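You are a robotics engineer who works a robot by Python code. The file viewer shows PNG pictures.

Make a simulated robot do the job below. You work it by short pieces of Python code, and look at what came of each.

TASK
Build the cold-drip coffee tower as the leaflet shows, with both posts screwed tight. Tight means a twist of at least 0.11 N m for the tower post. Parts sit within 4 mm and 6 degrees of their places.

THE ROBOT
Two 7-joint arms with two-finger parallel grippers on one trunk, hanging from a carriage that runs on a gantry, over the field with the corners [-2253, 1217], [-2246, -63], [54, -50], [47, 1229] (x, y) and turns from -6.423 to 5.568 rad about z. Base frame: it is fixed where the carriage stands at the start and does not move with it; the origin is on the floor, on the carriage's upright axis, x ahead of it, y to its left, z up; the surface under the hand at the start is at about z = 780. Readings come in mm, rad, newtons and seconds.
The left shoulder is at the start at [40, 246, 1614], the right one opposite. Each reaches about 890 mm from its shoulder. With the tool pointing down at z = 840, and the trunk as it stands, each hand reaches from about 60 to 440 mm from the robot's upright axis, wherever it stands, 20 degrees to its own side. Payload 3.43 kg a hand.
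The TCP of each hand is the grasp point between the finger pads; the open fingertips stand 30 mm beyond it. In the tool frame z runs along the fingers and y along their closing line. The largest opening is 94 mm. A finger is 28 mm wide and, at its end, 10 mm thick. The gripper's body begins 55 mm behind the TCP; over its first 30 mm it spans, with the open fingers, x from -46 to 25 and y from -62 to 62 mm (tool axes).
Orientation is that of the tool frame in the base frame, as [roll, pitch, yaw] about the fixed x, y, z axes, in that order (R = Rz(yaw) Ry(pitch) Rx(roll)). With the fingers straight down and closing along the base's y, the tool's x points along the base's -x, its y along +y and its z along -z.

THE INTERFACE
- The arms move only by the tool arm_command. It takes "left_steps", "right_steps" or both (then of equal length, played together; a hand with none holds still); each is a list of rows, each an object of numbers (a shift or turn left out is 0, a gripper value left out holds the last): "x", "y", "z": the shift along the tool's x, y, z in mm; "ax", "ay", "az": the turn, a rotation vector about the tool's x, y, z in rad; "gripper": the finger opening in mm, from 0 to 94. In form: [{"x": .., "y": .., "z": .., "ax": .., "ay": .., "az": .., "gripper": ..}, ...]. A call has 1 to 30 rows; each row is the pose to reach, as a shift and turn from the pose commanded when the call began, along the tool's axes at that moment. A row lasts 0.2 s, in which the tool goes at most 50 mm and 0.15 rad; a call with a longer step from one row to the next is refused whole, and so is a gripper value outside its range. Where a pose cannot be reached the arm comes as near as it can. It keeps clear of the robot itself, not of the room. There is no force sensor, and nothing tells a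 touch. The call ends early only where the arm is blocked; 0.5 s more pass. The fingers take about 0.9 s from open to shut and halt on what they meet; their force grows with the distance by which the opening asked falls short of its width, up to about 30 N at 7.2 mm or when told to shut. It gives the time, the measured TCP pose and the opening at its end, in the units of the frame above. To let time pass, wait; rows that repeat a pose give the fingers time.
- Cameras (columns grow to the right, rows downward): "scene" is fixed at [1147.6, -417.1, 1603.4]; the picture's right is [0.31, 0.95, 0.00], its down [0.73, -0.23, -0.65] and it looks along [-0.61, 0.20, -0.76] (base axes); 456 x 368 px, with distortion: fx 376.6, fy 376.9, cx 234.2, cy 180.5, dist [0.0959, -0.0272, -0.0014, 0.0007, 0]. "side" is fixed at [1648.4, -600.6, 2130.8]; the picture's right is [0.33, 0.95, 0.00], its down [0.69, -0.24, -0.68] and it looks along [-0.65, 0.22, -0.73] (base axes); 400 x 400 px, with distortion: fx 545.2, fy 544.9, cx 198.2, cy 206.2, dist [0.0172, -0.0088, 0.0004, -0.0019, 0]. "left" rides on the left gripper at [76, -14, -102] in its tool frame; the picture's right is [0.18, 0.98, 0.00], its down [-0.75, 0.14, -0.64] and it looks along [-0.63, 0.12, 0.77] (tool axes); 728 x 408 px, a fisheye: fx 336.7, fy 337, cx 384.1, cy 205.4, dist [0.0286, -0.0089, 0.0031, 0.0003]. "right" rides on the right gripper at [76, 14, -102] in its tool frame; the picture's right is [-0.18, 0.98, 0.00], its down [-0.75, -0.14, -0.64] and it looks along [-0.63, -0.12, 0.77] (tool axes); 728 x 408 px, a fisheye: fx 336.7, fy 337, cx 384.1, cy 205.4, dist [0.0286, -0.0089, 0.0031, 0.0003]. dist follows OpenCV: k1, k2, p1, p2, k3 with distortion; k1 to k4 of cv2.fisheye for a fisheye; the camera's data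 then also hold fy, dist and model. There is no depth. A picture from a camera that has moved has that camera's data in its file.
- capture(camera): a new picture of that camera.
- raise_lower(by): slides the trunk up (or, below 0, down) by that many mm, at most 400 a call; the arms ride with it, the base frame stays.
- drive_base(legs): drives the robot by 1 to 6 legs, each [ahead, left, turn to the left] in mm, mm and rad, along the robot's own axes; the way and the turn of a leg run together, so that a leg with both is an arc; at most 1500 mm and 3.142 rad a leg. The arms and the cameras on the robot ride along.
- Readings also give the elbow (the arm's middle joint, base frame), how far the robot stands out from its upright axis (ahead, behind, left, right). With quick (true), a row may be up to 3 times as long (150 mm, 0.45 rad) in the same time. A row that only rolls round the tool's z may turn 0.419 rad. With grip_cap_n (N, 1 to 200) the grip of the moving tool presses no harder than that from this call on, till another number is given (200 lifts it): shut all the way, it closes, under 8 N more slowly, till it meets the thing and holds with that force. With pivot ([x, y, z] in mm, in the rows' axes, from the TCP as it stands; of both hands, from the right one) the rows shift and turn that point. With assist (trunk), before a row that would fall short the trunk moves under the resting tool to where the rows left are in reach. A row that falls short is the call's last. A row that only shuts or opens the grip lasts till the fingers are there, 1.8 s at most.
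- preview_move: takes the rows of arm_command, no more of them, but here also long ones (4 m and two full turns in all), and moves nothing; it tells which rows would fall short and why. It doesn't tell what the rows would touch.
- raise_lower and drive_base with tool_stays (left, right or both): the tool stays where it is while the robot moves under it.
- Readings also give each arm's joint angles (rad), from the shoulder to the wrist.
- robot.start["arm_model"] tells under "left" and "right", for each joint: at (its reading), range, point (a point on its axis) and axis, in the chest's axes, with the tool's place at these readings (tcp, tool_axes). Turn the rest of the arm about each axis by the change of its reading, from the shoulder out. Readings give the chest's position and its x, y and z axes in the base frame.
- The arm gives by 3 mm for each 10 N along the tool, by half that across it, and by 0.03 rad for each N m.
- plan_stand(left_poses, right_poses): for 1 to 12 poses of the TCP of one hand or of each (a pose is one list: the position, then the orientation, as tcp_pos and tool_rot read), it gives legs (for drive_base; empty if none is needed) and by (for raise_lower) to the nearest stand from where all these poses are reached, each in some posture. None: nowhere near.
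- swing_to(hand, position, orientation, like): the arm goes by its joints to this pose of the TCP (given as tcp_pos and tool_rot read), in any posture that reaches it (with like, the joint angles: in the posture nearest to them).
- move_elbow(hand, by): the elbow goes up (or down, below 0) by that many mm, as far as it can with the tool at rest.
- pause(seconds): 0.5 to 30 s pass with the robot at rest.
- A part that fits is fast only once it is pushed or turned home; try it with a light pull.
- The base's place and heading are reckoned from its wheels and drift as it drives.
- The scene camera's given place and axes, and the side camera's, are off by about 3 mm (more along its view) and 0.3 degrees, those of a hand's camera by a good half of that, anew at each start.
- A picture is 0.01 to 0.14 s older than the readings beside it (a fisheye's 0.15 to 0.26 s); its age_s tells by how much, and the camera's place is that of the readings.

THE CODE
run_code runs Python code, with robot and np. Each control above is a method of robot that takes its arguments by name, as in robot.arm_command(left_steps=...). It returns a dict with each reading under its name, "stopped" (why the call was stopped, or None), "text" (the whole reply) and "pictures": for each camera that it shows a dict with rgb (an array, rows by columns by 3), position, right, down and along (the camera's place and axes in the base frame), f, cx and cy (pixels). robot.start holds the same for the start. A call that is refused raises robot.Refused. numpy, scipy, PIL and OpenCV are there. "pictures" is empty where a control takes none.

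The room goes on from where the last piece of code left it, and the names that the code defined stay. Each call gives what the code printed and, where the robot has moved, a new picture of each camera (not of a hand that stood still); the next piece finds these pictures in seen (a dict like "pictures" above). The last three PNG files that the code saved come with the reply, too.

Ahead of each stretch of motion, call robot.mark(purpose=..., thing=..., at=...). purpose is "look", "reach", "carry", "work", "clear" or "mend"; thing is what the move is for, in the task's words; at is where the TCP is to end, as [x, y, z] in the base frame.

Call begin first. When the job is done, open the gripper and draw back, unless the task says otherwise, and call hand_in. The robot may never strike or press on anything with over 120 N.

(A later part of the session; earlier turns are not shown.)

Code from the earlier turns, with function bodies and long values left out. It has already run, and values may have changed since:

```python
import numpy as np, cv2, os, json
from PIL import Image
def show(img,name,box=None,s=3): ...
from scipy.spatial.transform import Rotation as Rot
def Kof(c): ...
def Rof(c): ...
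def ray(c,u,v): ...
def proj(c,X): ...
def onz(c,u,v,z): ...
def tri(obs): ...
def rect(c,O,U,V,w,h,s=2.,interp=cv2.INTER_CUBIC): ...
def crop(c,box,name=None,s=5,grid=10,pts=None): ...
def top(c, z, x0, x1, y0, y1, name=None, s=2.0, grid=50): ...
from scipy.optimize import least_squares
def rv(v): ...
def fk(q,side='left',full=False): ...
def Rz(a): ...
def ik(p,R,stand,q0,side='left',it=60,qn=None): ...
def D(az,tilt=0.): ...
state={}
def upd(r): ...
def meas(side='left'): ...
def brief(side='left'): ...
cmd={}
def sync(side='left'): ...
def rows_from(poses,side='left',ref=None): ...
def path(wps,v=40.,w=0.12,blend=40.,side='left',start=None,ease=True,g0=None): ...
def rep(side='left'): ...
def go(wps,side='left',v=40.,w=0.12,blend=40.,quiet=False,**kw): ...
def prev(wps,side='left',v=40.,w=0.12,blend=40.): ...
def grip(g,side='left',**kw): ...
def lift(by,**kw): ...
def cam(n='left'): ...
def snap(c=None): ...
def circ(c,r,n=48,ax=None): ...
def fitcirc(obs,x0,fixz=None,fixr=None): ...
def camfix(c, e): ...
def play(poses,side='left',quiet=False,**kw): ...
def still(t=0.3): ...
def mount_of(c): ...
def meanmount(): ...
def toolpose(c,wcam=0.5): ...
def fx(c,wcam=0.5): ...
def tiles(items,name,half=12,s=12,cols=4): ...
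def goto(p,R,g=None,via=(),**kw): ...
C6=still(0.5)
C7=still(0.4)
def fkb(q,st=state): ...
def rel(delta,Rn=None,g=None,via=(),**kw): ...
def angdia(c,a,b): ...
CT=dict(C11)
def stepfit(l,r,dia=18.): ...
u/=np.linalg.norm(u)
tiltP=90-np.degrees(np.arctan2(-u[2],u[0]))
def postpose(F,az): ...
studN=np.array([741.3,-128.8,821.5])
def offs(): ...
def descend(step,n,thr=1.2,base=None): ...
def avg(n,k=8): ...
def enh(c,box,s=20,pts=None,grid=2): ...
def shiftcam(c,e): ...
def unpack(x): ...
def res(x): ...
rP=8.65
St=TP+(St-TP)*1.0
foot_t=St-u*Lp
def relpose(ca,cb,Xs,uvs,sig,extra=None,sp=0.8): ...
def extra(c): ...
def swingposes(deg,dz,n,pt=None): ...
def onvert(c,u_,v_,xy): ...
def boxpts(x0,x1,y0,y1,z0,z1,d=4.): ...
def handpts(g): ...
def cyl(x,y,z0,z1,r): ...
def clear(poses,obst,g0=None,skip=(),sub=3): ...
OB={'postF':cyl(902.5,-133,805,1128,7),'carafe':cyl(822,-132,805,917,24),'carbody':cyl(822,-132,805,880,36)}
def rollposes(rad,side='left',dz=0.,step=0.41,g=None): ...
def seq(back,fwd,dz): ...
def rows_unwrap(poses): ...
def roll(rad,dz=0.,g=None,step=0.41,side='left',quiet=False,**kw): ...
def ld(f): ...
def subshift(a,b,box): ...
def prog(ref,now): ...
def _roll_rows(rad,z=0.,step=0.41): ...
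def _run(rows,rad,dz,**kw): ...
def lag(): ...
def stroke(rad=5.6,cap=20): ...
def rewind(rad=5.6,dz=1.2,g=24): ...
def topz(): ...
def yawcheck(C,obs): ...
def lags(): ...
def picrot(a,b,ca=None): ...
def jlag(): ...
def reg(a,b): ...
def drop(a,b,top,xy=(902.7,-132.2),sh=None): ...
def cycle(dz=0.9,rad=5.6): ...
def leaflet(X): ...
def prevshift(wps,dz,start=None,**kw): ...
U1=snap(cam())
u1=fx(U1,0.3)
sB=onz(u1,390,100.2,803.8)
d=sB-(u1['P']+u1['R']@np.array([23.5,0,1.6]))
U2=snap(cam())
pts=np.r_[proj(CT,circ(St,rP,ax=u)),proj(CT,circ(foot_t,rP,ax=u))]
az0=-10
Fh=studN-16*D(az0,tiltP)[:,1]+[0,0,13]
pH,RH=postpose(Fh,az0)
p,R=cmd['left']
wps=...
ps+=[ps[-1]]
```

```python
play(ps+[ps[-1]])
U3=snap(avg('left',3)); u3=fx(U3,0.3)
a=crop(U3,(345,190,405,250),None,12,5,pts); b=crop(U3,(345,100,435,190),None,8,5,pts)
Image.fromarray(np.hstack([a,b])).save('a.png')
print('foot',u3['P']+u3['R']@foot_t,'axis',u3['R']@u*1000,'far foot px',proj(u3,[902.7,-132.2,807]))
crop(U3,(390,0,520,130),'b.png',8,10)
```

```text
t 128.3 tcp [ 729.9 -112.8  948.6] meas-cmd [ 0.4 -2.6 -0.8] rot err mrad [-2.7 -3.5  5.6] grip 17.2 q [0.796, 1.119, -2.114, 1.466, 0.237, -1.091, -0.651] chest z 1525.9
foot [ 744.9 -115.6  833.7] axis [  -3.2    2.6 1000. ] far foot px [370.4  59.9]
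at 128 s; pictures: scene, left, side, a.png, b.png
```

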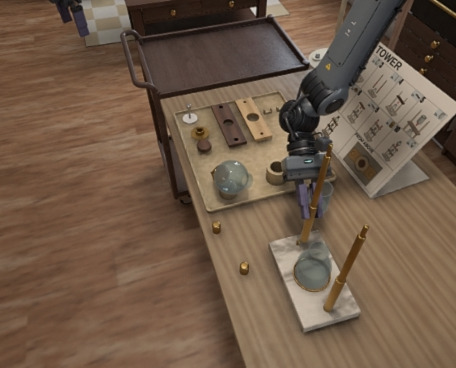

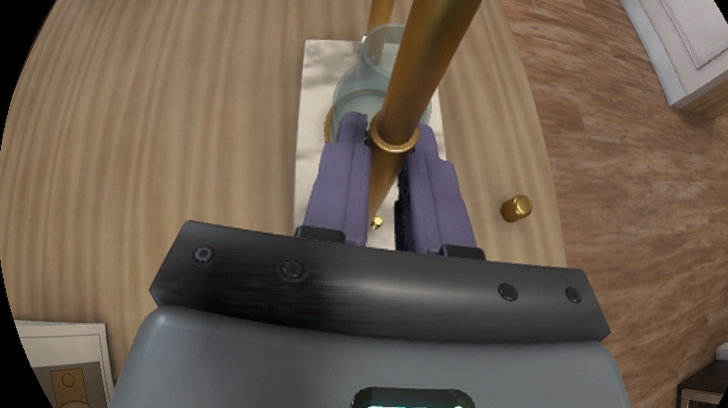

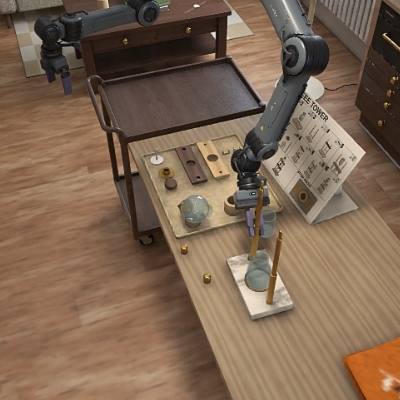

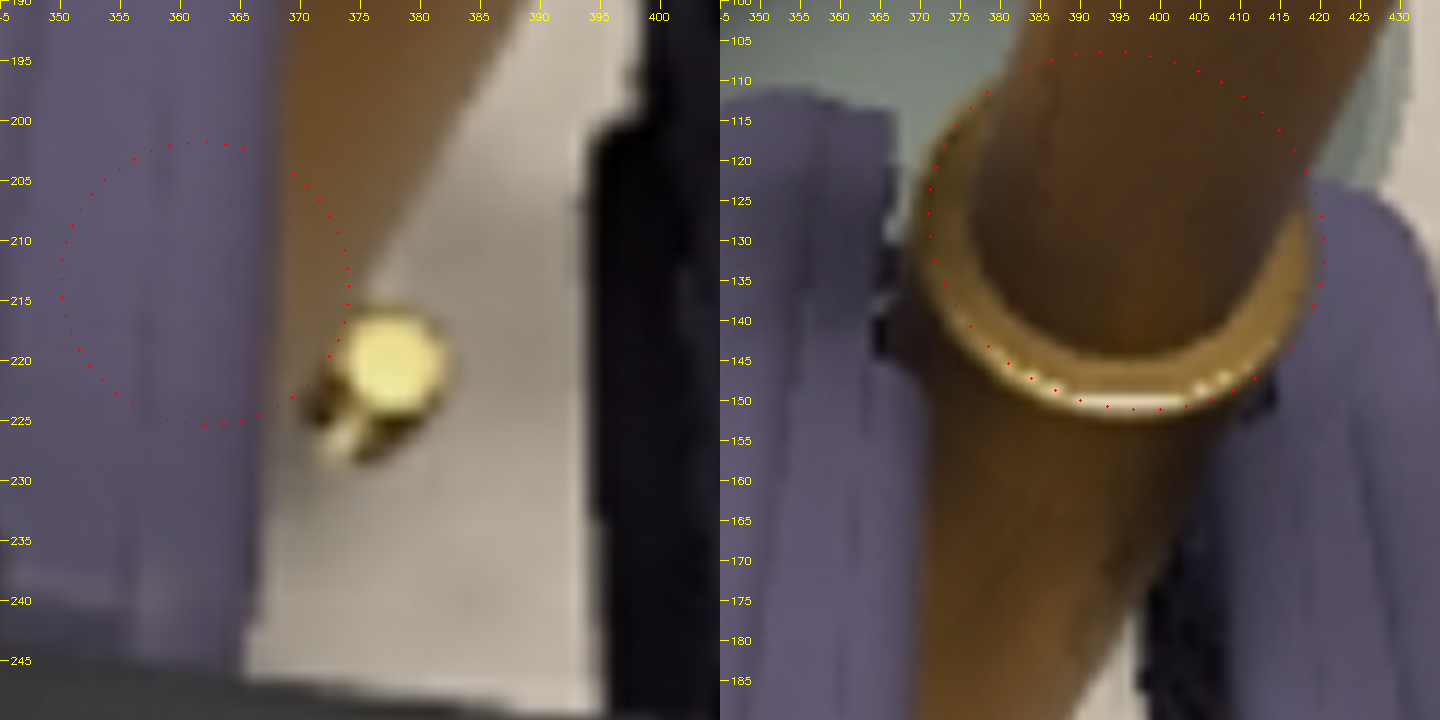

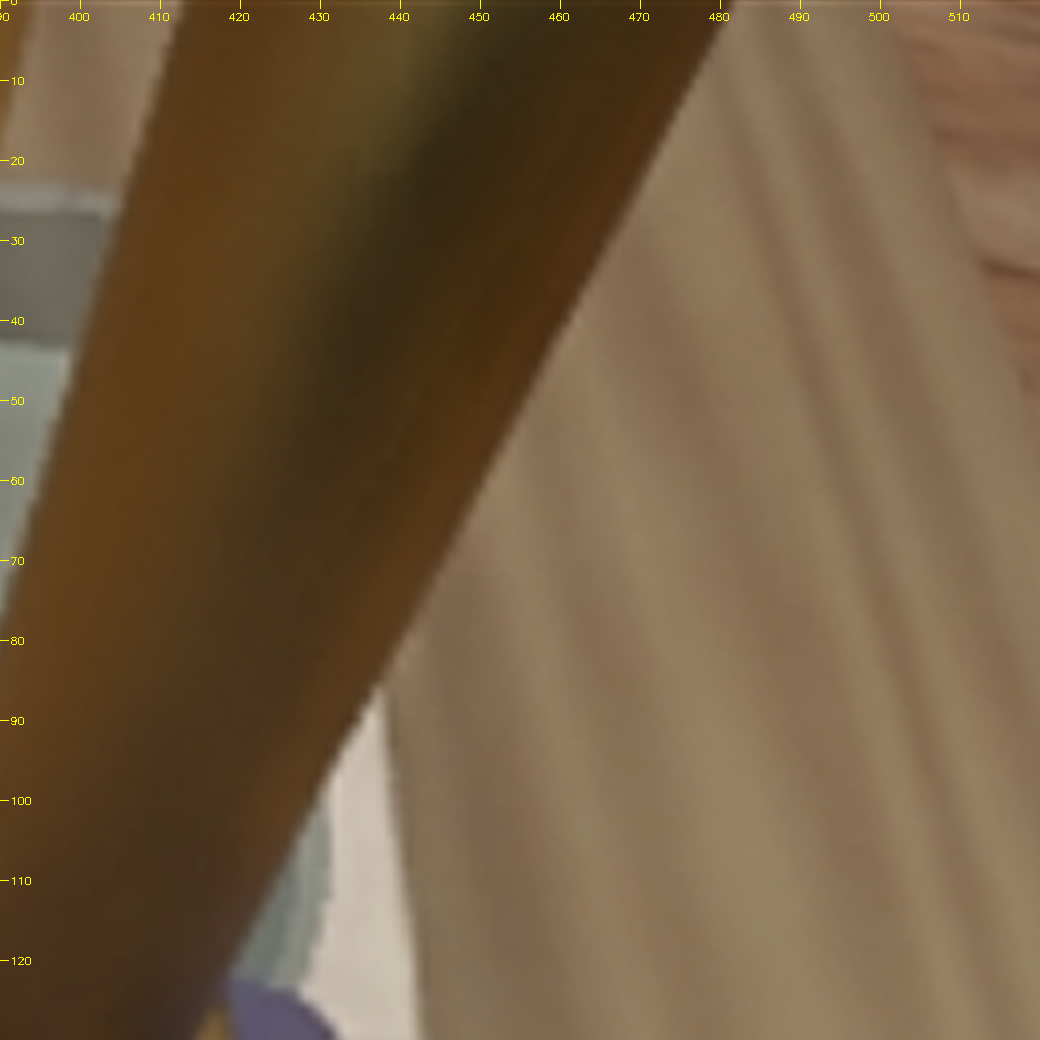

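```python
zf=(u3['P']+u3['R']@foot_t)[2]
sN=onz(u3,378,220.3,824); fN=onz(u3,361.5,214.8,zf); d=sN-fN; print(sN,fN,d)
crop(U3,(345,20,405,80),'b.png',14,5,pts=np.r_[proj(u3,circ([902.7,-132.2,807],8.65,24))])
rel([d[0],d[1],-4],via=[[d[0],d[1],-1]],v=8,blend=2)
b=offs()[2]
hit=descend(3.5,5,thr=1.3,base=b)
print('foot',meas()[0]+meas()[1]@foot_t)
```

```text
[ 741.6 -128.3  824. ] [ 744.  -115.2  833.7] [ -2.4 -13.1  -9.7]
t 129.5 tcp [ 727.4 -124.3  944.8] meas-cmd [ 0.3 -1.  -0.6] rot err mrad [-1.6 -3.7  5.2] grip 17.2 q [0.789, 1.098, -2.084, 1.45, 0.204, -1.098, -0.642] chest z 1525.9
z 941.9 off [ 0.6 -0.7 -0. ] rot [-4.5 -7.2  6. ]
z 936.9 off [ 1.  -0.6 -1.5] rot [-7.4 -3.7  8. ]
z 934.0 off [ 1.3 -1.4 -0.9] rot [-1.7 -7.7  4. ]
z 934.0 off [ 1.3 -1.4  2.6] rot [-1.7 -7.7  5. ]
foot [ 743.9 -127.7  819.2]
at 132 s; pictures: scene, left, side, b.png
```

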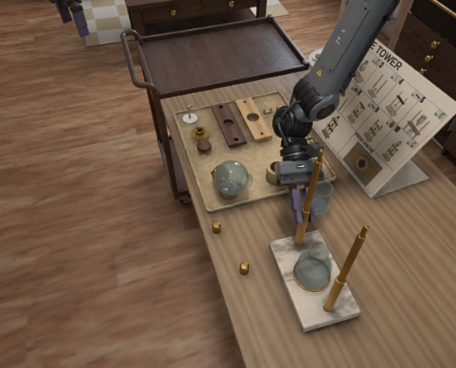

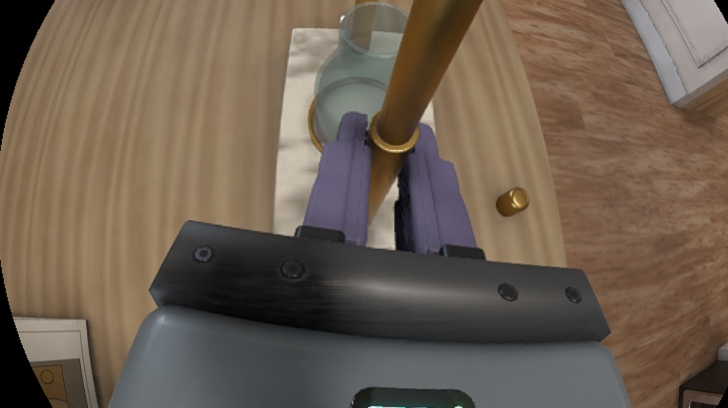

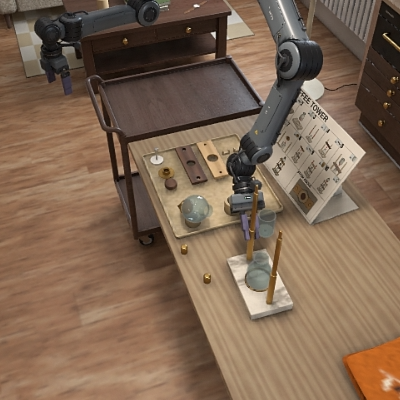

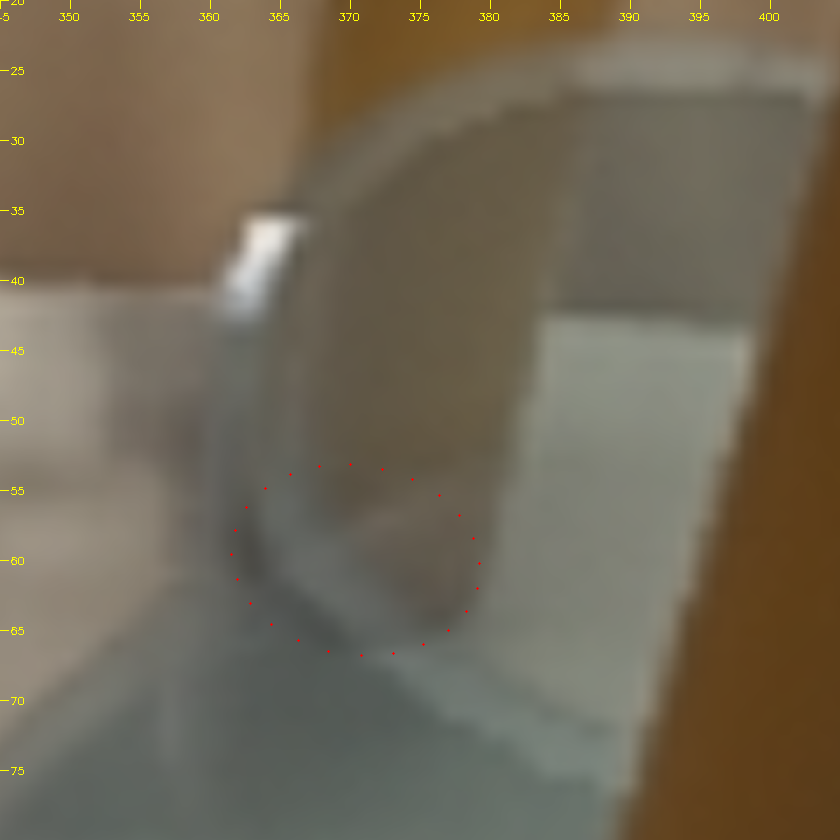

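```python
robot.mark(purpose='work',thing='tower post',at=[738,-114,933])
ps=swingposes(-70,0.8,11); clear(ps,OB); t=robot.preview_move(left_steps=rows_from(ps))['text']; print(t)
if 'every row' in t:
    play(ps); print('foot',meas()[0]+meas()[1]@foot_t)
    p,R=cmd['left']
    play([(p+[0,0,3],R,None),(p+[0,0,5],R,None)]); print('foot',meas()[0]+meas()[1]@foot_t)
```

```text
{('fing', 'carafe'): (31.3, 6), ('fing', 'carbody'): (34.3, 10), ('body', 'glass'): (47.4, 3), ('fing', 'glass'): (74.5, 1), ('body', 'carafe'): (76.7, 10), ('wrist', 'glass'): (81.3, 4)}
every row is in reach
t 134.1 tcp [ 738.9 -113.2  932.3] meas-cmd [-0.5 -1.7  0.1] rot err mrad [-8.7 -1.9  1.7] grip 17.2 q [0.428, 1.016, -2.124, 0.723, 1.038, 0.15, -1.251] chest z 1527.3
foot [ 741.4 -128.9  817.5]
t 134.7 tcp [ 738.8 -113.2  932.4] meas-cmd [-0.6 -1.7 -4.8] rot err mrad [-4.6 -2.3  5.4] grip 17.2 q [0.44, 1.026, -2.131, 0.744, 1.028, 0.147, -1.264] chest z 1527.0
foot [ 741.4 -128.4  817.5]
at 135 s; pictures: scene, left, side
```

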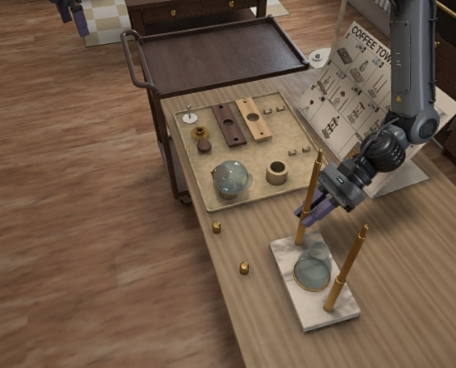

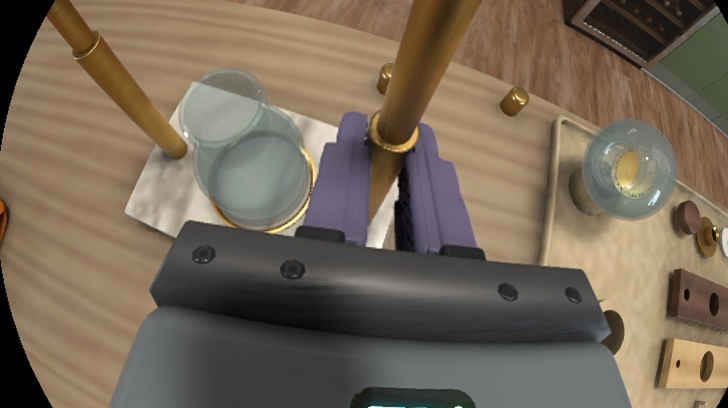

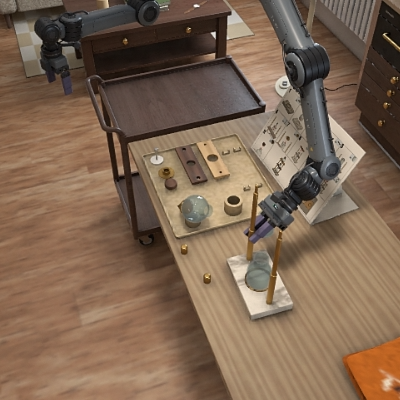

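```python
U4=snap(avg('left',4)); u4=fx(U4,0.3)
crop(U4,(150,125,210,175),'a.png',16,5,pts=np.r_[proj(u4,circ([902.7,-132.2,806.5],8.65,24))])
p,R=cmd['left']
robot.mark(purpose='clear',thing='tower post',at=[733,-75,946])
back=-R[:,2]*[1,1,0]; back/=np.linalg.norm(back); p=p+[0,0,-3.7]
play([(p,R,None),(p,R,42),(p+back*8+[0,0,2],R,42),(p+back*25+[0,0,8],R,42),(p+back*38+[0,0,14],R,42)])
OB['postN']=cyl(741.4,-128.5,805,1127,7)
p,R=cmd['left']
wps=[([p[0],p[1],1135],D(-65,35),36),([735,-92,1180],D(-35,10),36),([741.4,-128.5,1172],D(5,0),36),([741.4,-128.5,1101],D(15,0),36)]
for dz in (90,):
    ps=prevshift(wps,dz,blend=20)
```

```text
t 136.4 tcp [733.5 -74.3 947.1] meas-cmd [ 0.7 -0.2 -0.4] rot err mrad [-4.5 -2.9  6.2] grip 42.2 q [0.405, 1.1, -2.143, 0.833, 1.089, 0.136, -1.299] chest z 1527.3
19 every row is in reach
at 136 s; pictures: scene, left, side, a.png
```

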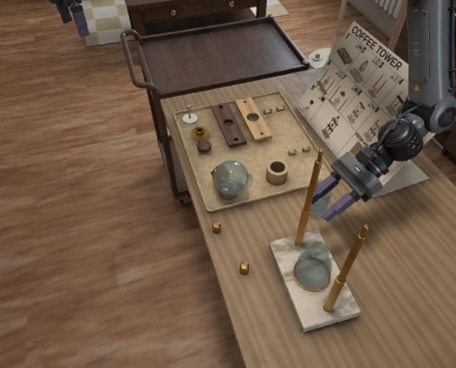

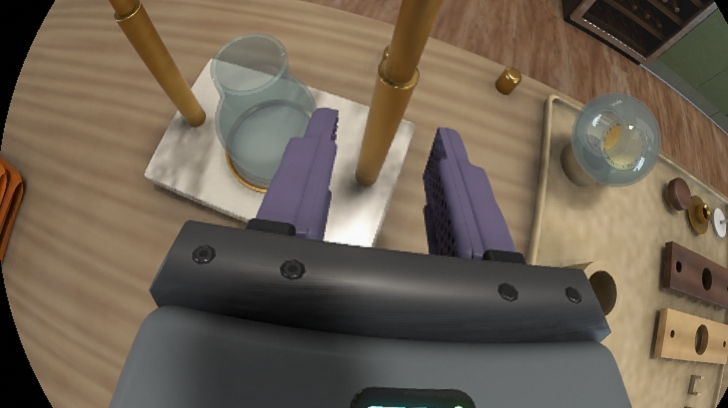

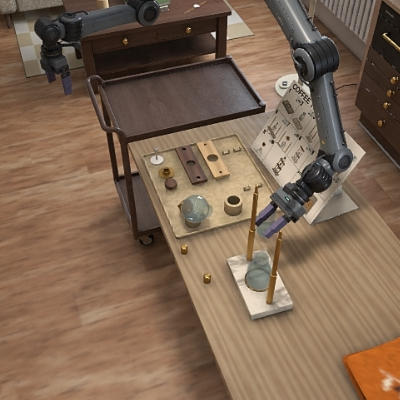

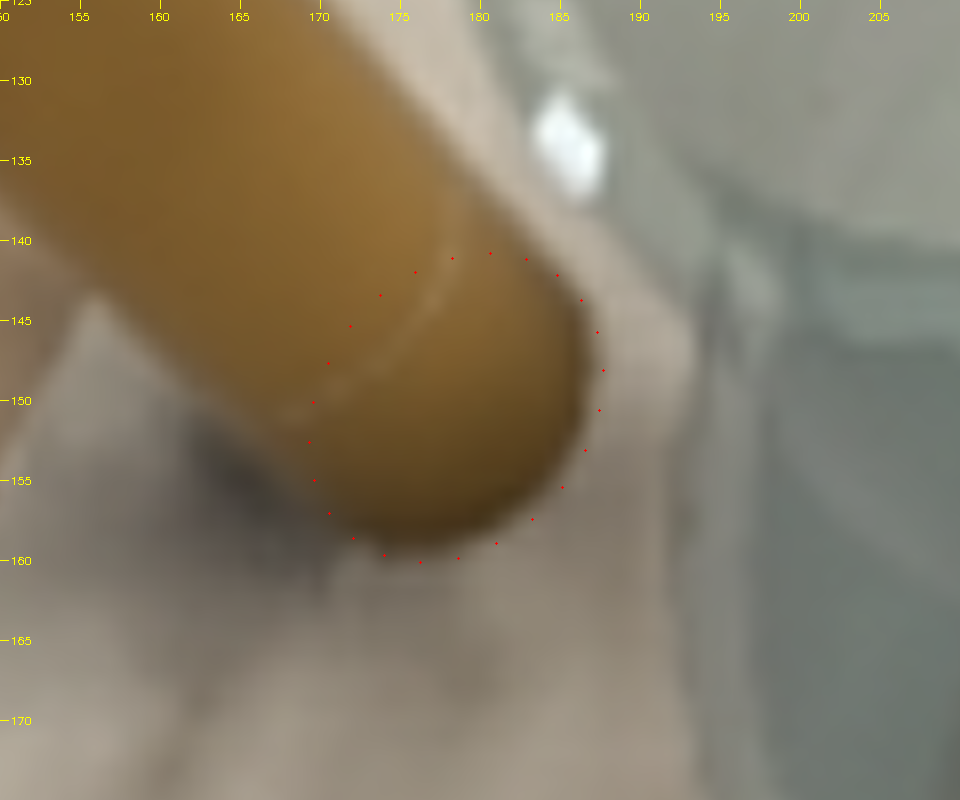

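```python
U5=snap()
robot.mark(purpose='reach',thing='tower post',at=[741.4,-128.5,1101])
lift(90)
wps=[([p[0],p[1],1135],D(-65,35),34),([735,-92,1180],D(-35,10),34),([741.4,-128.5,1172],D(5,0),34),([741.4,-128.5,1101],D(15,0),34)]
ps=path(wps,blend=20); ps+=[ps[-1]]*2; clear(ps,OB)
r=play(ps); print([l for l in r['text'].split('\n') if 'allow' in l])
V1=snap(cam()); crop(V1,(355,150,415,250),'a.png',8,5)
```

```text
stopped None []
t 138.1 tcp [ 734.1  -74.9 1037.2] meas-cmd [ 1.3 -0.8 -0.3] rot err mrad [-4.6 -2.3  7.4] grip 42.2 q [0.398, 1.103, -2.126, 0.838, 1.084, 0.145, -1.306] chest z 1616.4
{('fing', 'postN'): (9.2, 16), ('body', 'postN'): (29.0, 18), ('cam', 'postN'): (76.5, 0), ('cam', 'postF'): (88.5, 18), ('wrist', 'postN'): (96.8, 20), ('fing', 'carafe'): (106.9, 0)}
t 142.3 tcp [ 741.4 -126.4 1100.1] meas-cmd [ 0.   2.1 -0.9] rot err mrad [-0.2 -5.2  6.2] grip 34.4 q [0.995, 1.293, -1.682, 1.295, -0.885, 0.019, -0.138] chest z 1616.4
["left joints allow a turn about the tool's z of: [2.967, -3.316]"]
at 142 s; pictures: scene, right, left, side, a.png
```

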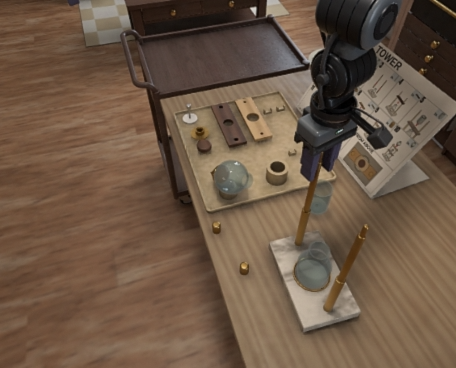

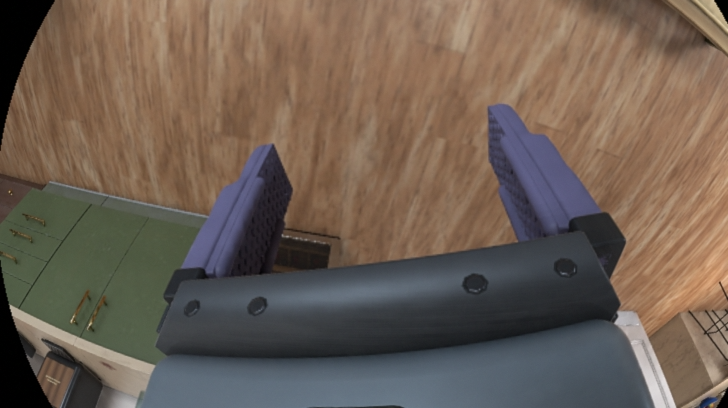

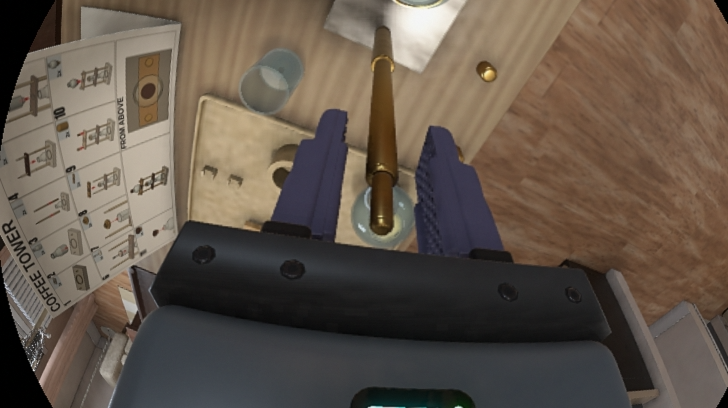

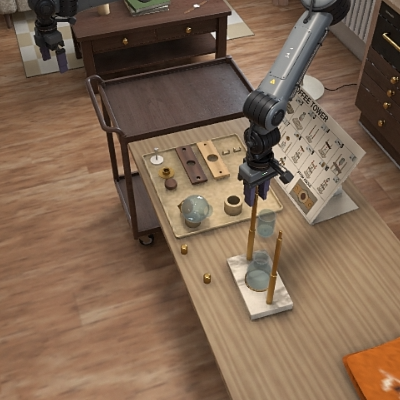

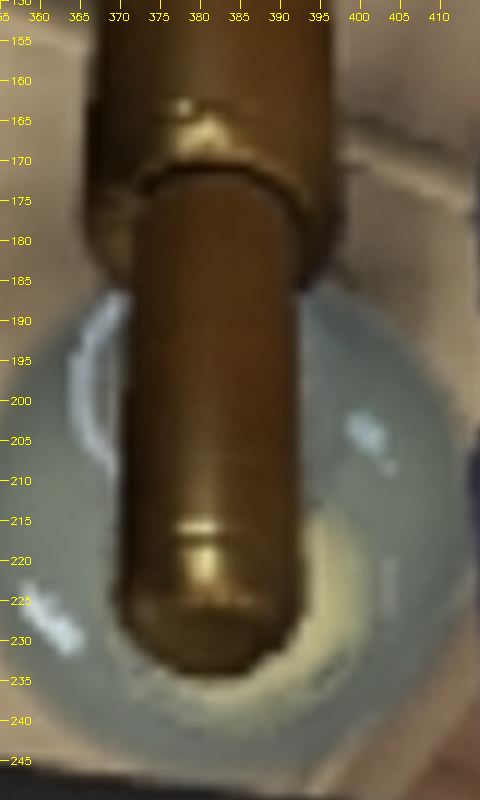

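```python
rows=_roll_rows(-3.05); _run(rows+[rows[-1]],-3.05,0); rep()
V2=snap(avg('left',3)); crop(V2,(355,150,415,250),'a.png',8,5); print(lags(),jlag())
```

```text
t 144.5 tcp [ 741.3 -128.  1101.8] meas-cmd [-0.1  0.5  0.8] rot err mrad [-1.4 -1.3  4.4] grip 34.4 q [0.709, 1.276, -1.281, 1.257, -0.981, -0.054, 2.822] chest z 1619.1
(np.float64(4.4), np.float64(5.2)) 4.8
at 145 s; pictures: scene, left, side, a.png
```

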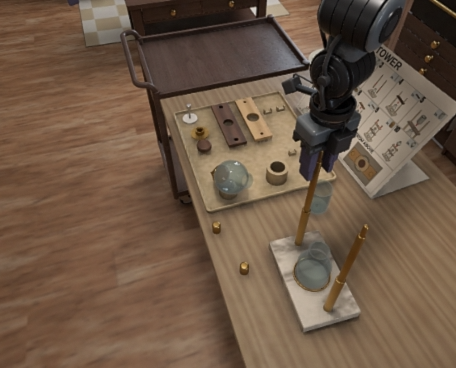

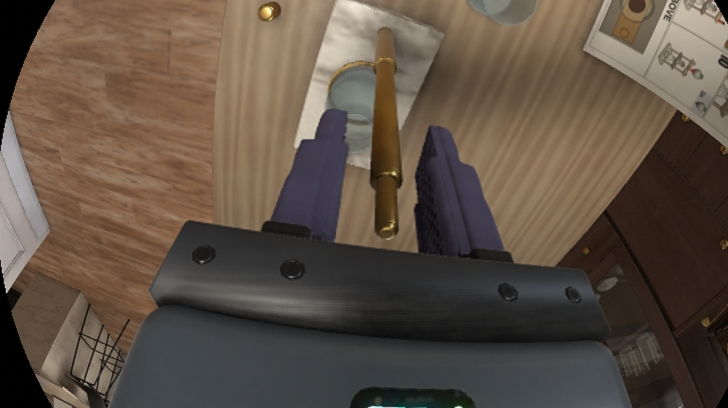

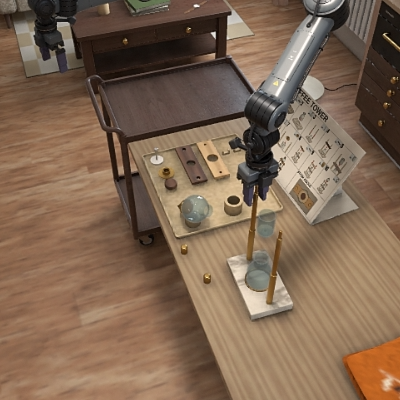

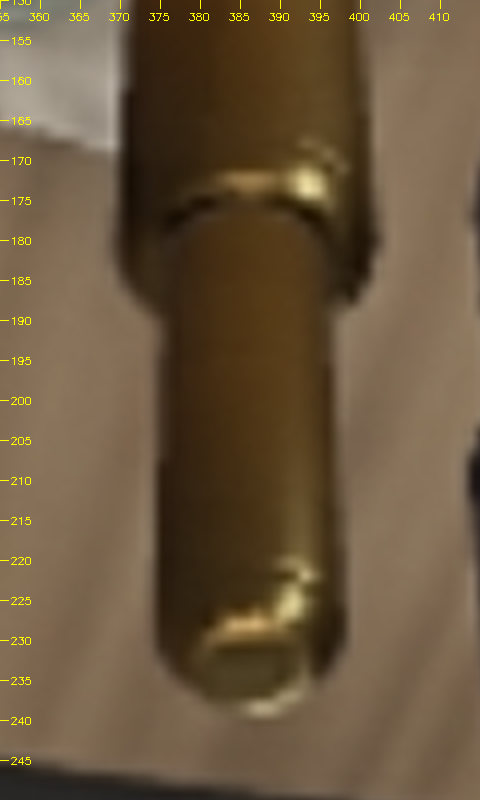

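```python
v1=fx(V1,0.3); v2=fx(V2,0.3)
a,e=tri([(v1,381.3,229.3),(v2,386.3,233.5)]); b,e2=tri([(v1,381.5,179),(v2,386,181.5)])
print('top',a,e,'shoulder',b,e2,'TCP',v1['P'],v2['P'])
tiles([(U5,211,59),(U5,147,176),(U5,412,125),(U5,195,116),(U5,367,176),(U5,372,244),(C7,547,39),(C7,237,136),(C7,264,66),(C7,492,112),(C6,545,31),(C6,242,126)],'a.png',14,12)
```

```text
top [ 742.3 -126.1 1125.8] [0.6, 0.6] shoulder [ 741.9 -126.3 1097.6] [0.6, 0.6] TCP [ 741.4 -126.5 1100.4] [ 741.4 -128.4 1101.5]
at 145 s; pictures: a.png
```

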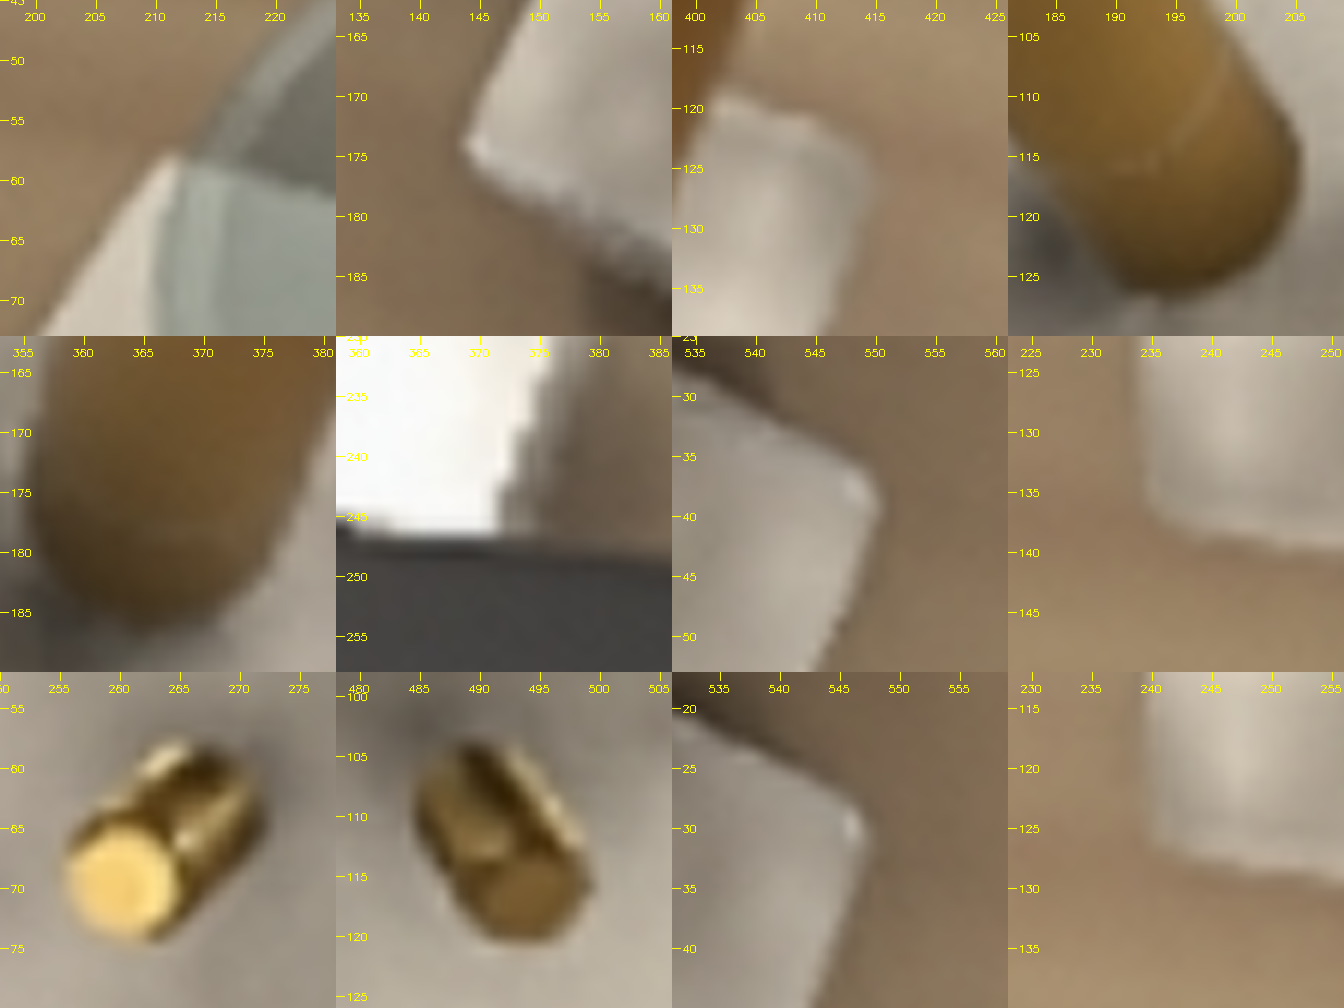

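```python
c7=fx(C7,0.3); u5=fx(U5,0.3); zt=806.5
A=np.array([onz(c7,550.7,36.7,zt),onz(c7,235,138.3,zt)]); sn=onz(c7,267,63,zt); sf=onz(c7,489.5,109,zt)
B=np.array([onz(u5,143.3,174.5,zt),onz(u5,415.5,123.5,zt)]); print(A,B,onz(u5,211,57.3,zt),sn,sf,np.linalg.norm(sf-sn))
za=lambda p:p[0]+1j*p[1]; k=(za(B[0])-za(B[1]))/(za(A[0])-za(A[1])); print('scale',abs(k),'turn',np.angle(k))
mp=lambda p:(lambda w:np.array([w.real,w.imag]))(za(B[1])+k*(za(p)-za(A[1])))
for nm,xy,pts_ in (('far',mp(sf),[(205.5,116),(203.5,122),(199,125.8),(194.5,126.8)]),('near',mp(sn),[(355.3,175),(358,182.5),(365,186.5),(372,184.5),(375.7,180)])):
    s=least_squares(lambda z:[np.linalg.norm(onz(u5,*q,z[0])[:2]-xy)-8.65 for q in pts_],[808.]); print(nm,xy,'foot above marble',s.x-zt,s.fun)
print('stud height',onvert(c7,260.2,69.2,sn[:2])[2]-zt,onvert(c7,494.6,116.7,sf[:2])[2]-zt)
```

```text
[[ 928.7  -70.4  806.5]
 [ 714.4 -193.2  806.5]] [[ 931.3  -66.2  806.5]
 [ 715.2 -189.4  806.5]] [ 926.8 -196.9  806.5] [ 741.1 -128.7  806.5] [ 902.8 -135.1  806.5] 161.87182176139558
scale 1.0072034624427442 turn -0.002101322435915305
far [ 905.1 -131.3] foot above marble [-0.7] [-0.4 -0.2  0.1  0.3]
near [ 742.2 -124.5] foot above marble [5.8] [-0.2 -0.2  0.2 -0.  -0.1]
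stud height 14.54565072687501 13.439633155230013
at 145 s; pictures: none, as the robot has not moved
```

```python
robot.mark(purpose='work',thing='tower post',at=[742,-126.5,1098])
p,R=cmd['left']; d=R.T@np.array([0.6,1.4,-1.0])
play([(p+[0.6,1.4,-1.0],R,26)],quiet=True)
RAD=5.85
_run([dict(gripper=0.)]+_roll_rows(RAD),RAD,0); rep(); print(lags(),jlag())
_run([dict(gripper=26.),dict(),dict()],0,0)
W=[snap(avg('left',3))]
for i in range(3):
    W.append(cycle(dz=1.1,rad=RAD))
crop(W[0],(355,150,415,250),'a.png',8,5)
now=avg('scene',3)['rgb']; prog(ld('137_scene.png'),now)
```

```text
t 149.3 tcp [ 741.6 -127.7 1098.2] meas-cmd [-0.4 -0.6 -1.8] rot err mrad [-1.3 -0.9 -2.8] grip 12.4 q [1.271, 1.262, -2.077, 1.304, -0.78, 0.099, -2.855] chest z 1616.3
(np.float64(-2.8), np.float64(-1.7)) -2.4
t 158.3 tcp [ 742.9 -125.3 1096.5] meas-cmd [ 0.9  1.8 -2.4] rot err mrad [-1.1  0.5 -2.8] grip 12.5 q [1.295, 1.253, -2.122, 1.299, -0.759, 0.115, -2.845] chest z 1618.2
lag (np.float64(-2.8), np.float64(-2.4)) -3.8
t 167.2 tcp [ 742.4 -127.3 1097.2] meas-cmd [ 0.4 -0.2 -0.6] rot err mrad [ 1.1 -0.5  3.2] grip 12.4 q [1.246, 1.255, -2.059, 1.29, -0.773, 0.103, -2.852] chest z 1617.8
lag (np.float64(3.2), np.float64(6.8)) 4.7
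t 176.1 tcp [ 742.5 -126.5 1095.9] meas-cmd [ 0.5  0.6 -0.8] rot err mrad [-0.1  1.2 -0.8] grip 12.4 q [1.281, 1.251, -2.11, 1.295, -0.757, 0.113, -2.845] chest z 1616.5
lag (np.float64(-0.8), np.float64(-1.1)) -2.1
step [0.17, 0.37] [-0.56, 0.33] foot [-0.34, 0.11] corner [-0.26, -1.31] corner2 [-0.11, -0.5] stud [1.59, 0.9]
at 177 s; pictures: scene, left, side, a.png
```

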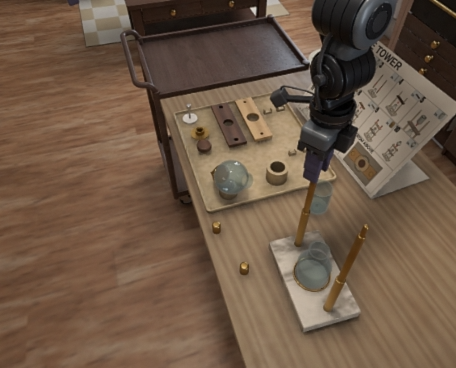

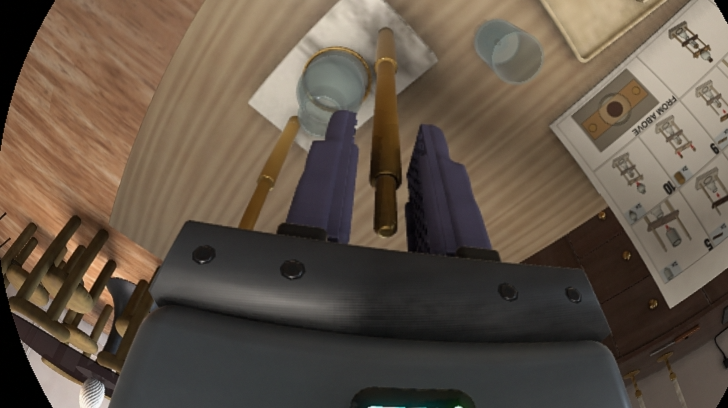

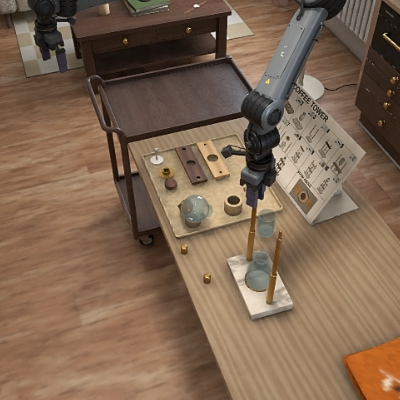

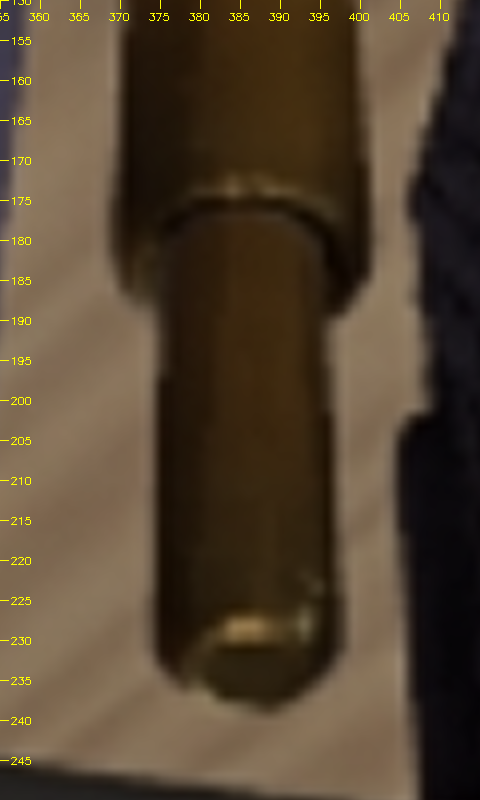

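```python
for i in range(3): drop(W[i],W[i+1],(386.5,233.5) if i==0 else tuple(np.array([386.5,233.5])),xy=(742.1,-126.2))
for i in range(1,4): drop(W[0],W[i],(386.5,233.5),xy=(742.1,-126.2))
fs=sorted(f for f in os.listdir('pics') if f.endswith('scene.png')); print(fs[-10:])
for f in fs[-10:-4]:
    a=ld(f); print(f,[subshift(a,now,b) for b in [(350,303,364,320),(296,322,312,336),(262,236,276,250)]])
Image.fromarray(np.hstack([crop(w,(365,200,405,245),None,8,5) for w in W])).save('a.png')
```

```text
cam moved [0.33, 1.72, -0.77] [-1.6 -1.5 -3.6] px [-1.4 -4.1] top moved [-0.06, 0.05, -1.21] med res 0.05026348563990269
cam moved [-0.06, -1.1, -0.71] [0.2 2.2 1.9] px [1.3 2.1] top moved [0.03, -0.03, -0.81] med res 0.068872739715232
cam moved [-1.04, 0.93, -0.98] [-4.2 -6.9 -5.5] px [-0.4  0. ] top moved [-0.17, 0.17, -0.77] med res 0.06722994881985755
cam moved [0.33, 1.72, -0.77] [-1.6 -1.5 -3.6] px [-1.4 -4.1] top moved [-0.06, 0.05, -1.21] med res 0.05026348563990269
cam moved [0.27, 0.67, -1.57] [-1.4  0.6 -1.7] px [-0.2 -1.9] top moved [-0.02, 0.02, -1.99] med res 0.06265144011604207
cam moved [-0.86, 1.5, -2.69] [-5.3 -6.3 -7.3] px [-0.6 -1.9] top moved [-0.18, 0.18, -3.0] med res 0.061355349539127246
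['227_scene.png', '233_scene.png', '237_scene.png', '244_scene.png', '248_scene.png', '254_scene.png', '283_scene.png', '284_scene.png', '285_scene.png', '286_scene.png']
227_scene.png [[-0.04, -0.03], [-0.14, -0.34], [0.23, -0.12]]
233_scene.png [[0.02, 0.04], [0.0, -0.03], [0.01, 0.08]]
237_scene.png [[-0.01, 0.01], [0.12, -0.01], [0.02, 0.15]]
244_scene.png [[-0.03, -0.01], [0.03, -0.0], [0.01, 0.12]]
248_scene.png [[0.03, -0.03], [0.02, -0.01], [0.05, 0.15]]
254_scene.png [[-0.03, 0.0], [0.0, -0.01], [-0.01, 0.15]]
at 177 s; pictures: a.png
```

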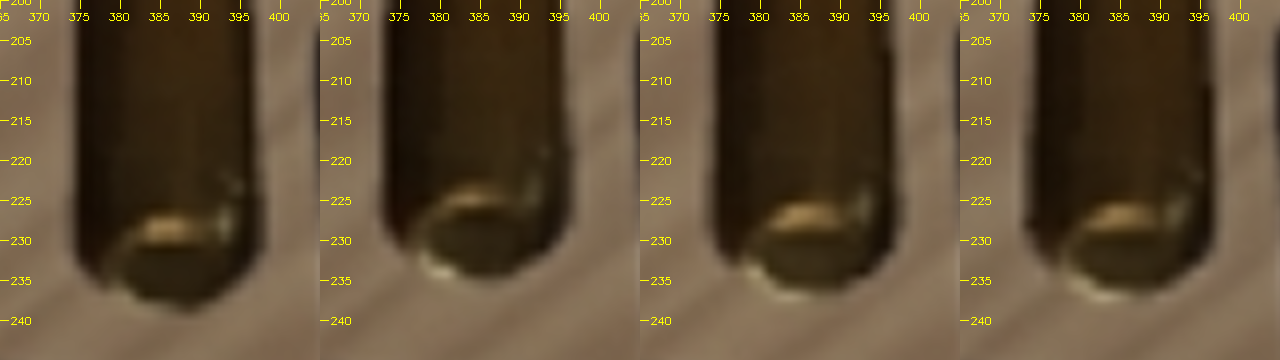

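```python
W.append(cycle(dz=0.8,rad=RAD))
drop(W[3],W[4],(386,231.5),xy=(742.1,-126.2)); drop(W[0],W[4],(386.5,233.5),xy=(742.1,-126.2)); drop(W[2],W[4],(386.3,231.6),xy=(742.1,-126.2))
now2=avg('scene',3)['rgb']; print([subshift(now,now2,b) for b in [(350,303,364,320),(296,322,312,336),(262,236,276,250)]])
```

```text
t 184.9 tcp [ 742.8 -126.8 1095.9] meas-cmd [ 0.8  0.3 -0. ] rot err mrad [-2.1 -1.5  9.2] grip 12.5 q [1.25, 1.251, -2.07, 1.288, -0.764, 0.105, -2.845] chest z 1618.6
lag (np.float64(9.2), np.float64(7.9)) 7.3
cam moved [1.18, 0.49, -0.94] [2.8 6.4 2.3] px [-0.7  0. ] top moved [0.03, -0.03, -0.12] med res 0.05895748728516992
cam moved [0.37, 1.96, -3.57] [-2.5  0.1 -4.9] px [-1.4 -1.9] top moved [-0.11, 0.11, -3.08] med res 0.06732766981858163
cam moved [0.2, 1.35, -1.9] [-1.3 -0.5 -3. ] px [-1.2  0. ] top moved [-0.07, 0.07, -0.86] med res 0.07310236754369726
[[0.07, -0.06], [-0.16, -0.02], [0.0, -0.04]]
at 186 s; pictures: scene, side
```

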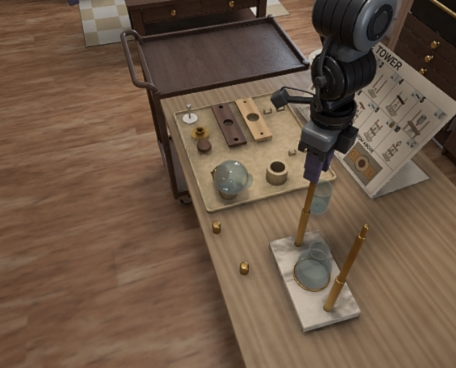

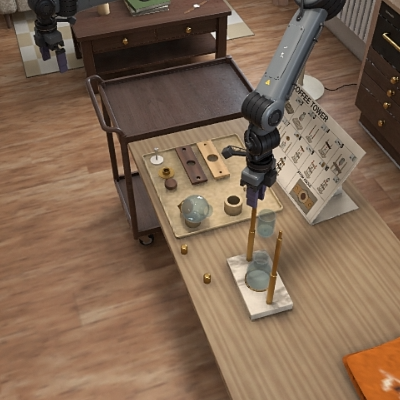

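```python
STD=lambda z:(48.6,-43,-1.146,z)
def track(wps,q,z,n=6):
    pp,RR=None,None
    for p,R in wps:
        if pp is not None:
            for a in np.arange(1,n)/n: q=ik(pp+(np.array(p)-pp)*a,RR@rv(Rot.from_matrix(RR.T@R).as_rotvec()*a),STD(z),q,it=14)[0]
        q,ep,er,el=ik(p,R,STD(z),q); pp,RR=np.array(p,float),R
        print(np.round(p),np.round(q,2).tolist(),round(ep,1),round(er,3),el)
    return q
Rs=D(180,-40)
for z in (1500,1600):
    print(z); q=track([([174,-153,900],Rs),([174,-153,819],Rs),([174,-153,950],Rs),([450,-140,1160],Rs),([729,-126,1160],Rs),([729,-126,965],Rs)],[-0.4,0.1,-0.4,1.6,0.2,-1.2,1.0],z)
p,R=cmd['left']; print(p,np.degrees(np.arctan2(R[1,0],R[0,0])))
```

```text
1500
[ 174 -153  900] [0.38, 0.18, -1.98, 1.53, 0.55, -1.98, 2.44] 0.0 0.0 [ 367.3  -69.  1181.5]
[ 174 -153  819] [0.22, 0.04, -1.94, 1.07, 0.9, -1.71, 2.09] 0.0 0.0 [ 300.   -40.7 1165.8]
[ 174 -153  950] [0.4, 0.24, -1.9, 1.73, 0.34, -1.99, 2.58] 21.7 0.114 [ 387.8  -66.5 1186.6]
[ 450 -140 1160] [0.31, 1.21, -1.27, 2.49, 0.33, -1.99, 2.08] 29.5 0.048 [ 590.8  100.1 1362.7]
[ 729 -126 1160] [-0.32, 0.52, 0.28, 2.08, 0.77, -1.51, 0.33] 0.0 0.0 [ 423.4  151.8 1215.4]
[ 729 -126  965] [-0.25, 0.22, 0.32, 1.62, 0.46, -0.95, 0.5] 0.0 0.0 [ 344.1  105.6 1174.8]
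1600
[ 174 -153  900] [0.01, -0.13, -1.66, 0.72, 1.3, -1.37, 1.57] 0.0 0.0 [ 221.8   -9.3 1268. ]
[ 174 -153  819] [0.09, -0.29, -1.71, 0.26, 0.22, -1.19, 2.63] 0.0 0.0 [ 184.   -52.1 1285.1]
[ 174 -153  950] [0.31, 0.11, -1.99, 1.28, 0.74, -1.84, 2.27] 0.0 0.0 [ 333.7  -56.7 1272. ]
[ 450 -140 1160] [0.41, 1.11, -1.54, 2.32, 0.29, -1.84, 2.25] 0.0 0.0 [ 583.5   76.3 1437.7]
[ 729 -126 1160] [-0.3, 0.31, 0.31, 1.88, 0.57, -1.21, 0.42] 0.0 0.0 [ 364.8  129.8 1286.2]
[ 729 -126  965] [-0.17, 0.26, 0.22, 1.24, 0.39, -0.7, 0.71] 0.0 0.0 [ 366.3   82.8 1274.2]
[ 742.  -127.1 1095.9] -145.42818263663045
at 186 s; pictures: none, as the robot has not moved
```

```python
def prevlong(wps):
    rows=rows_from([(np.array(p,float),R,None) for p,R in wps]); print(robot.preview_move(left_steps=rows)['text'])
dz=80
seq2=[(p+[0,0,70],R),([660,-140,1160],D(-100)),([520,-153,1060],D(-45,-15)),([430,-153,960+0],D(0,-35)),([361,-153,819+dz],D(0,-40)),([361,-153,960+dz],D(0,-40)),([450,-150,1030+dz],D(45,-40)),([560,-150,1110+dz],D(90,-40)),([660,-135,1165+dz],D(135,-40)),([729,-126,1165+dz],D(178,-40)),([729,-126,1100+dz],D(178,-40))]
prevlong(seq2)
seq1=[(p+[0,0,70],R),([680,-140,1160],D(-90)),([600,-153,1100],D(0,0)),([450,-153,1020],D(90,-10)),([250,-153,990],D(150,-30)),([174,-153,819+dz],D(180,-40)),([174,-153,880+dz],D(180,-40)),([400,-150,1000+dz],D(180,-40)),([520,-135,1165+dz],D(180,-40)),([729,-126,1165+dz],D(178,-40)),([729,-126,1100+dz],D(178,-40))]
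prevlong(seq1)
```

```text
left hand would fall short: row 7, 8, 9, 10, 11 (row 7: joint 3, 7 at its end (1 is at the shoulder); short by 44.0 mm and 2.094 rad; another posture of the arm reaches the last pose; with assist the robot looks for a place from which the rows are in reach)
left hand would fall short: row 4, 5, 9, 10, 11 (row 4: joint 3, 7 at its end (1 is at the shoulder); short by 51.0 mm and 1.431 rad; another posture of the arm reaches the last pose; with assist the robot looks for a place from which the rows are in reach)
at 186 s; pictures: scene, side
```

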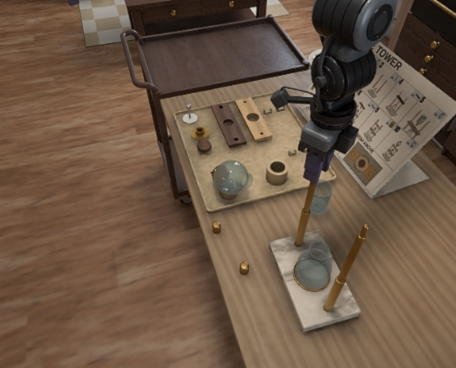

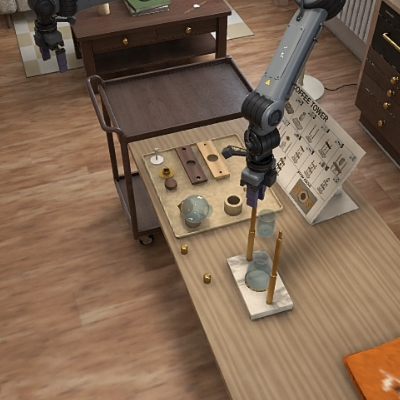

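```python
def rows_from(poses,side='left',ref=None):
    p0,R0_=ref if ref is not None else cmd[side]
    rows=[]; last=np.zeros(3)
    for p,R,g in poses:
        d=R0_.T@(np.asarray(p,float)-p0); a=Rot.from_matrix(R0_.T@R).as_rotvec(); n=np.linalg.norm(a)
        if n>1e-6: a=min([a*(n+2*np.pi*k)/n for k in(0,-1,1)],key=lambda v:np.linalg.norm(v-last))
        last=a
        row=dict(x=float(d[0]),y=float(d[1]),z=float(d[2]),ax=float(a[0]),ay=float(a[1]),az=float(a[2]))
        if g is not None: row['gripper']=float(g)
        rows.append(row)
    return rows
def dense(wps,n=30):
    ps=path([(p,R,None) for p,R in wps],blend=1,ease=False); return [ps[int(round(i))][:2] for i in np.linspace(len(ps)/n-1,len(ps)-1,n)]
for s_ in (seq2,seq1):
    dn=dense(s_); prevlong(dn); print([ (i+1,np.round(p).astype(int).tolist()) for i,(p,R) in enumerate(dn)][::3])
```

```text
every row is in reach
[(1, [739, -128, 1166]), (4, [666, -139, 1160]), (7, [568, -149, 1094]), (10, [494, -153, 1031]), (13, [404, -153, 937]), (16, [374, -153, 1050]), (19, [455, -150, 1114]), (22, [554, -150, 1186]), (25, [630, -140, 1228]), (28, [703, -129, 1245])]
every row is in reach
[(1, [740, -127, 1166]), (4, [687, -139, 1161]), (7, [643, -146, 1132]), (10, [600, -153, 1100]), (13, [521, -153, 1058]), (16, [433, -153, 1017]), (19, [281, -153, 995]), (22, [174, -153, 938]), (25, [400, -150, 1081]), (28, [595, -132, 1245])]
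at 186 s; pictures: scene, side
```

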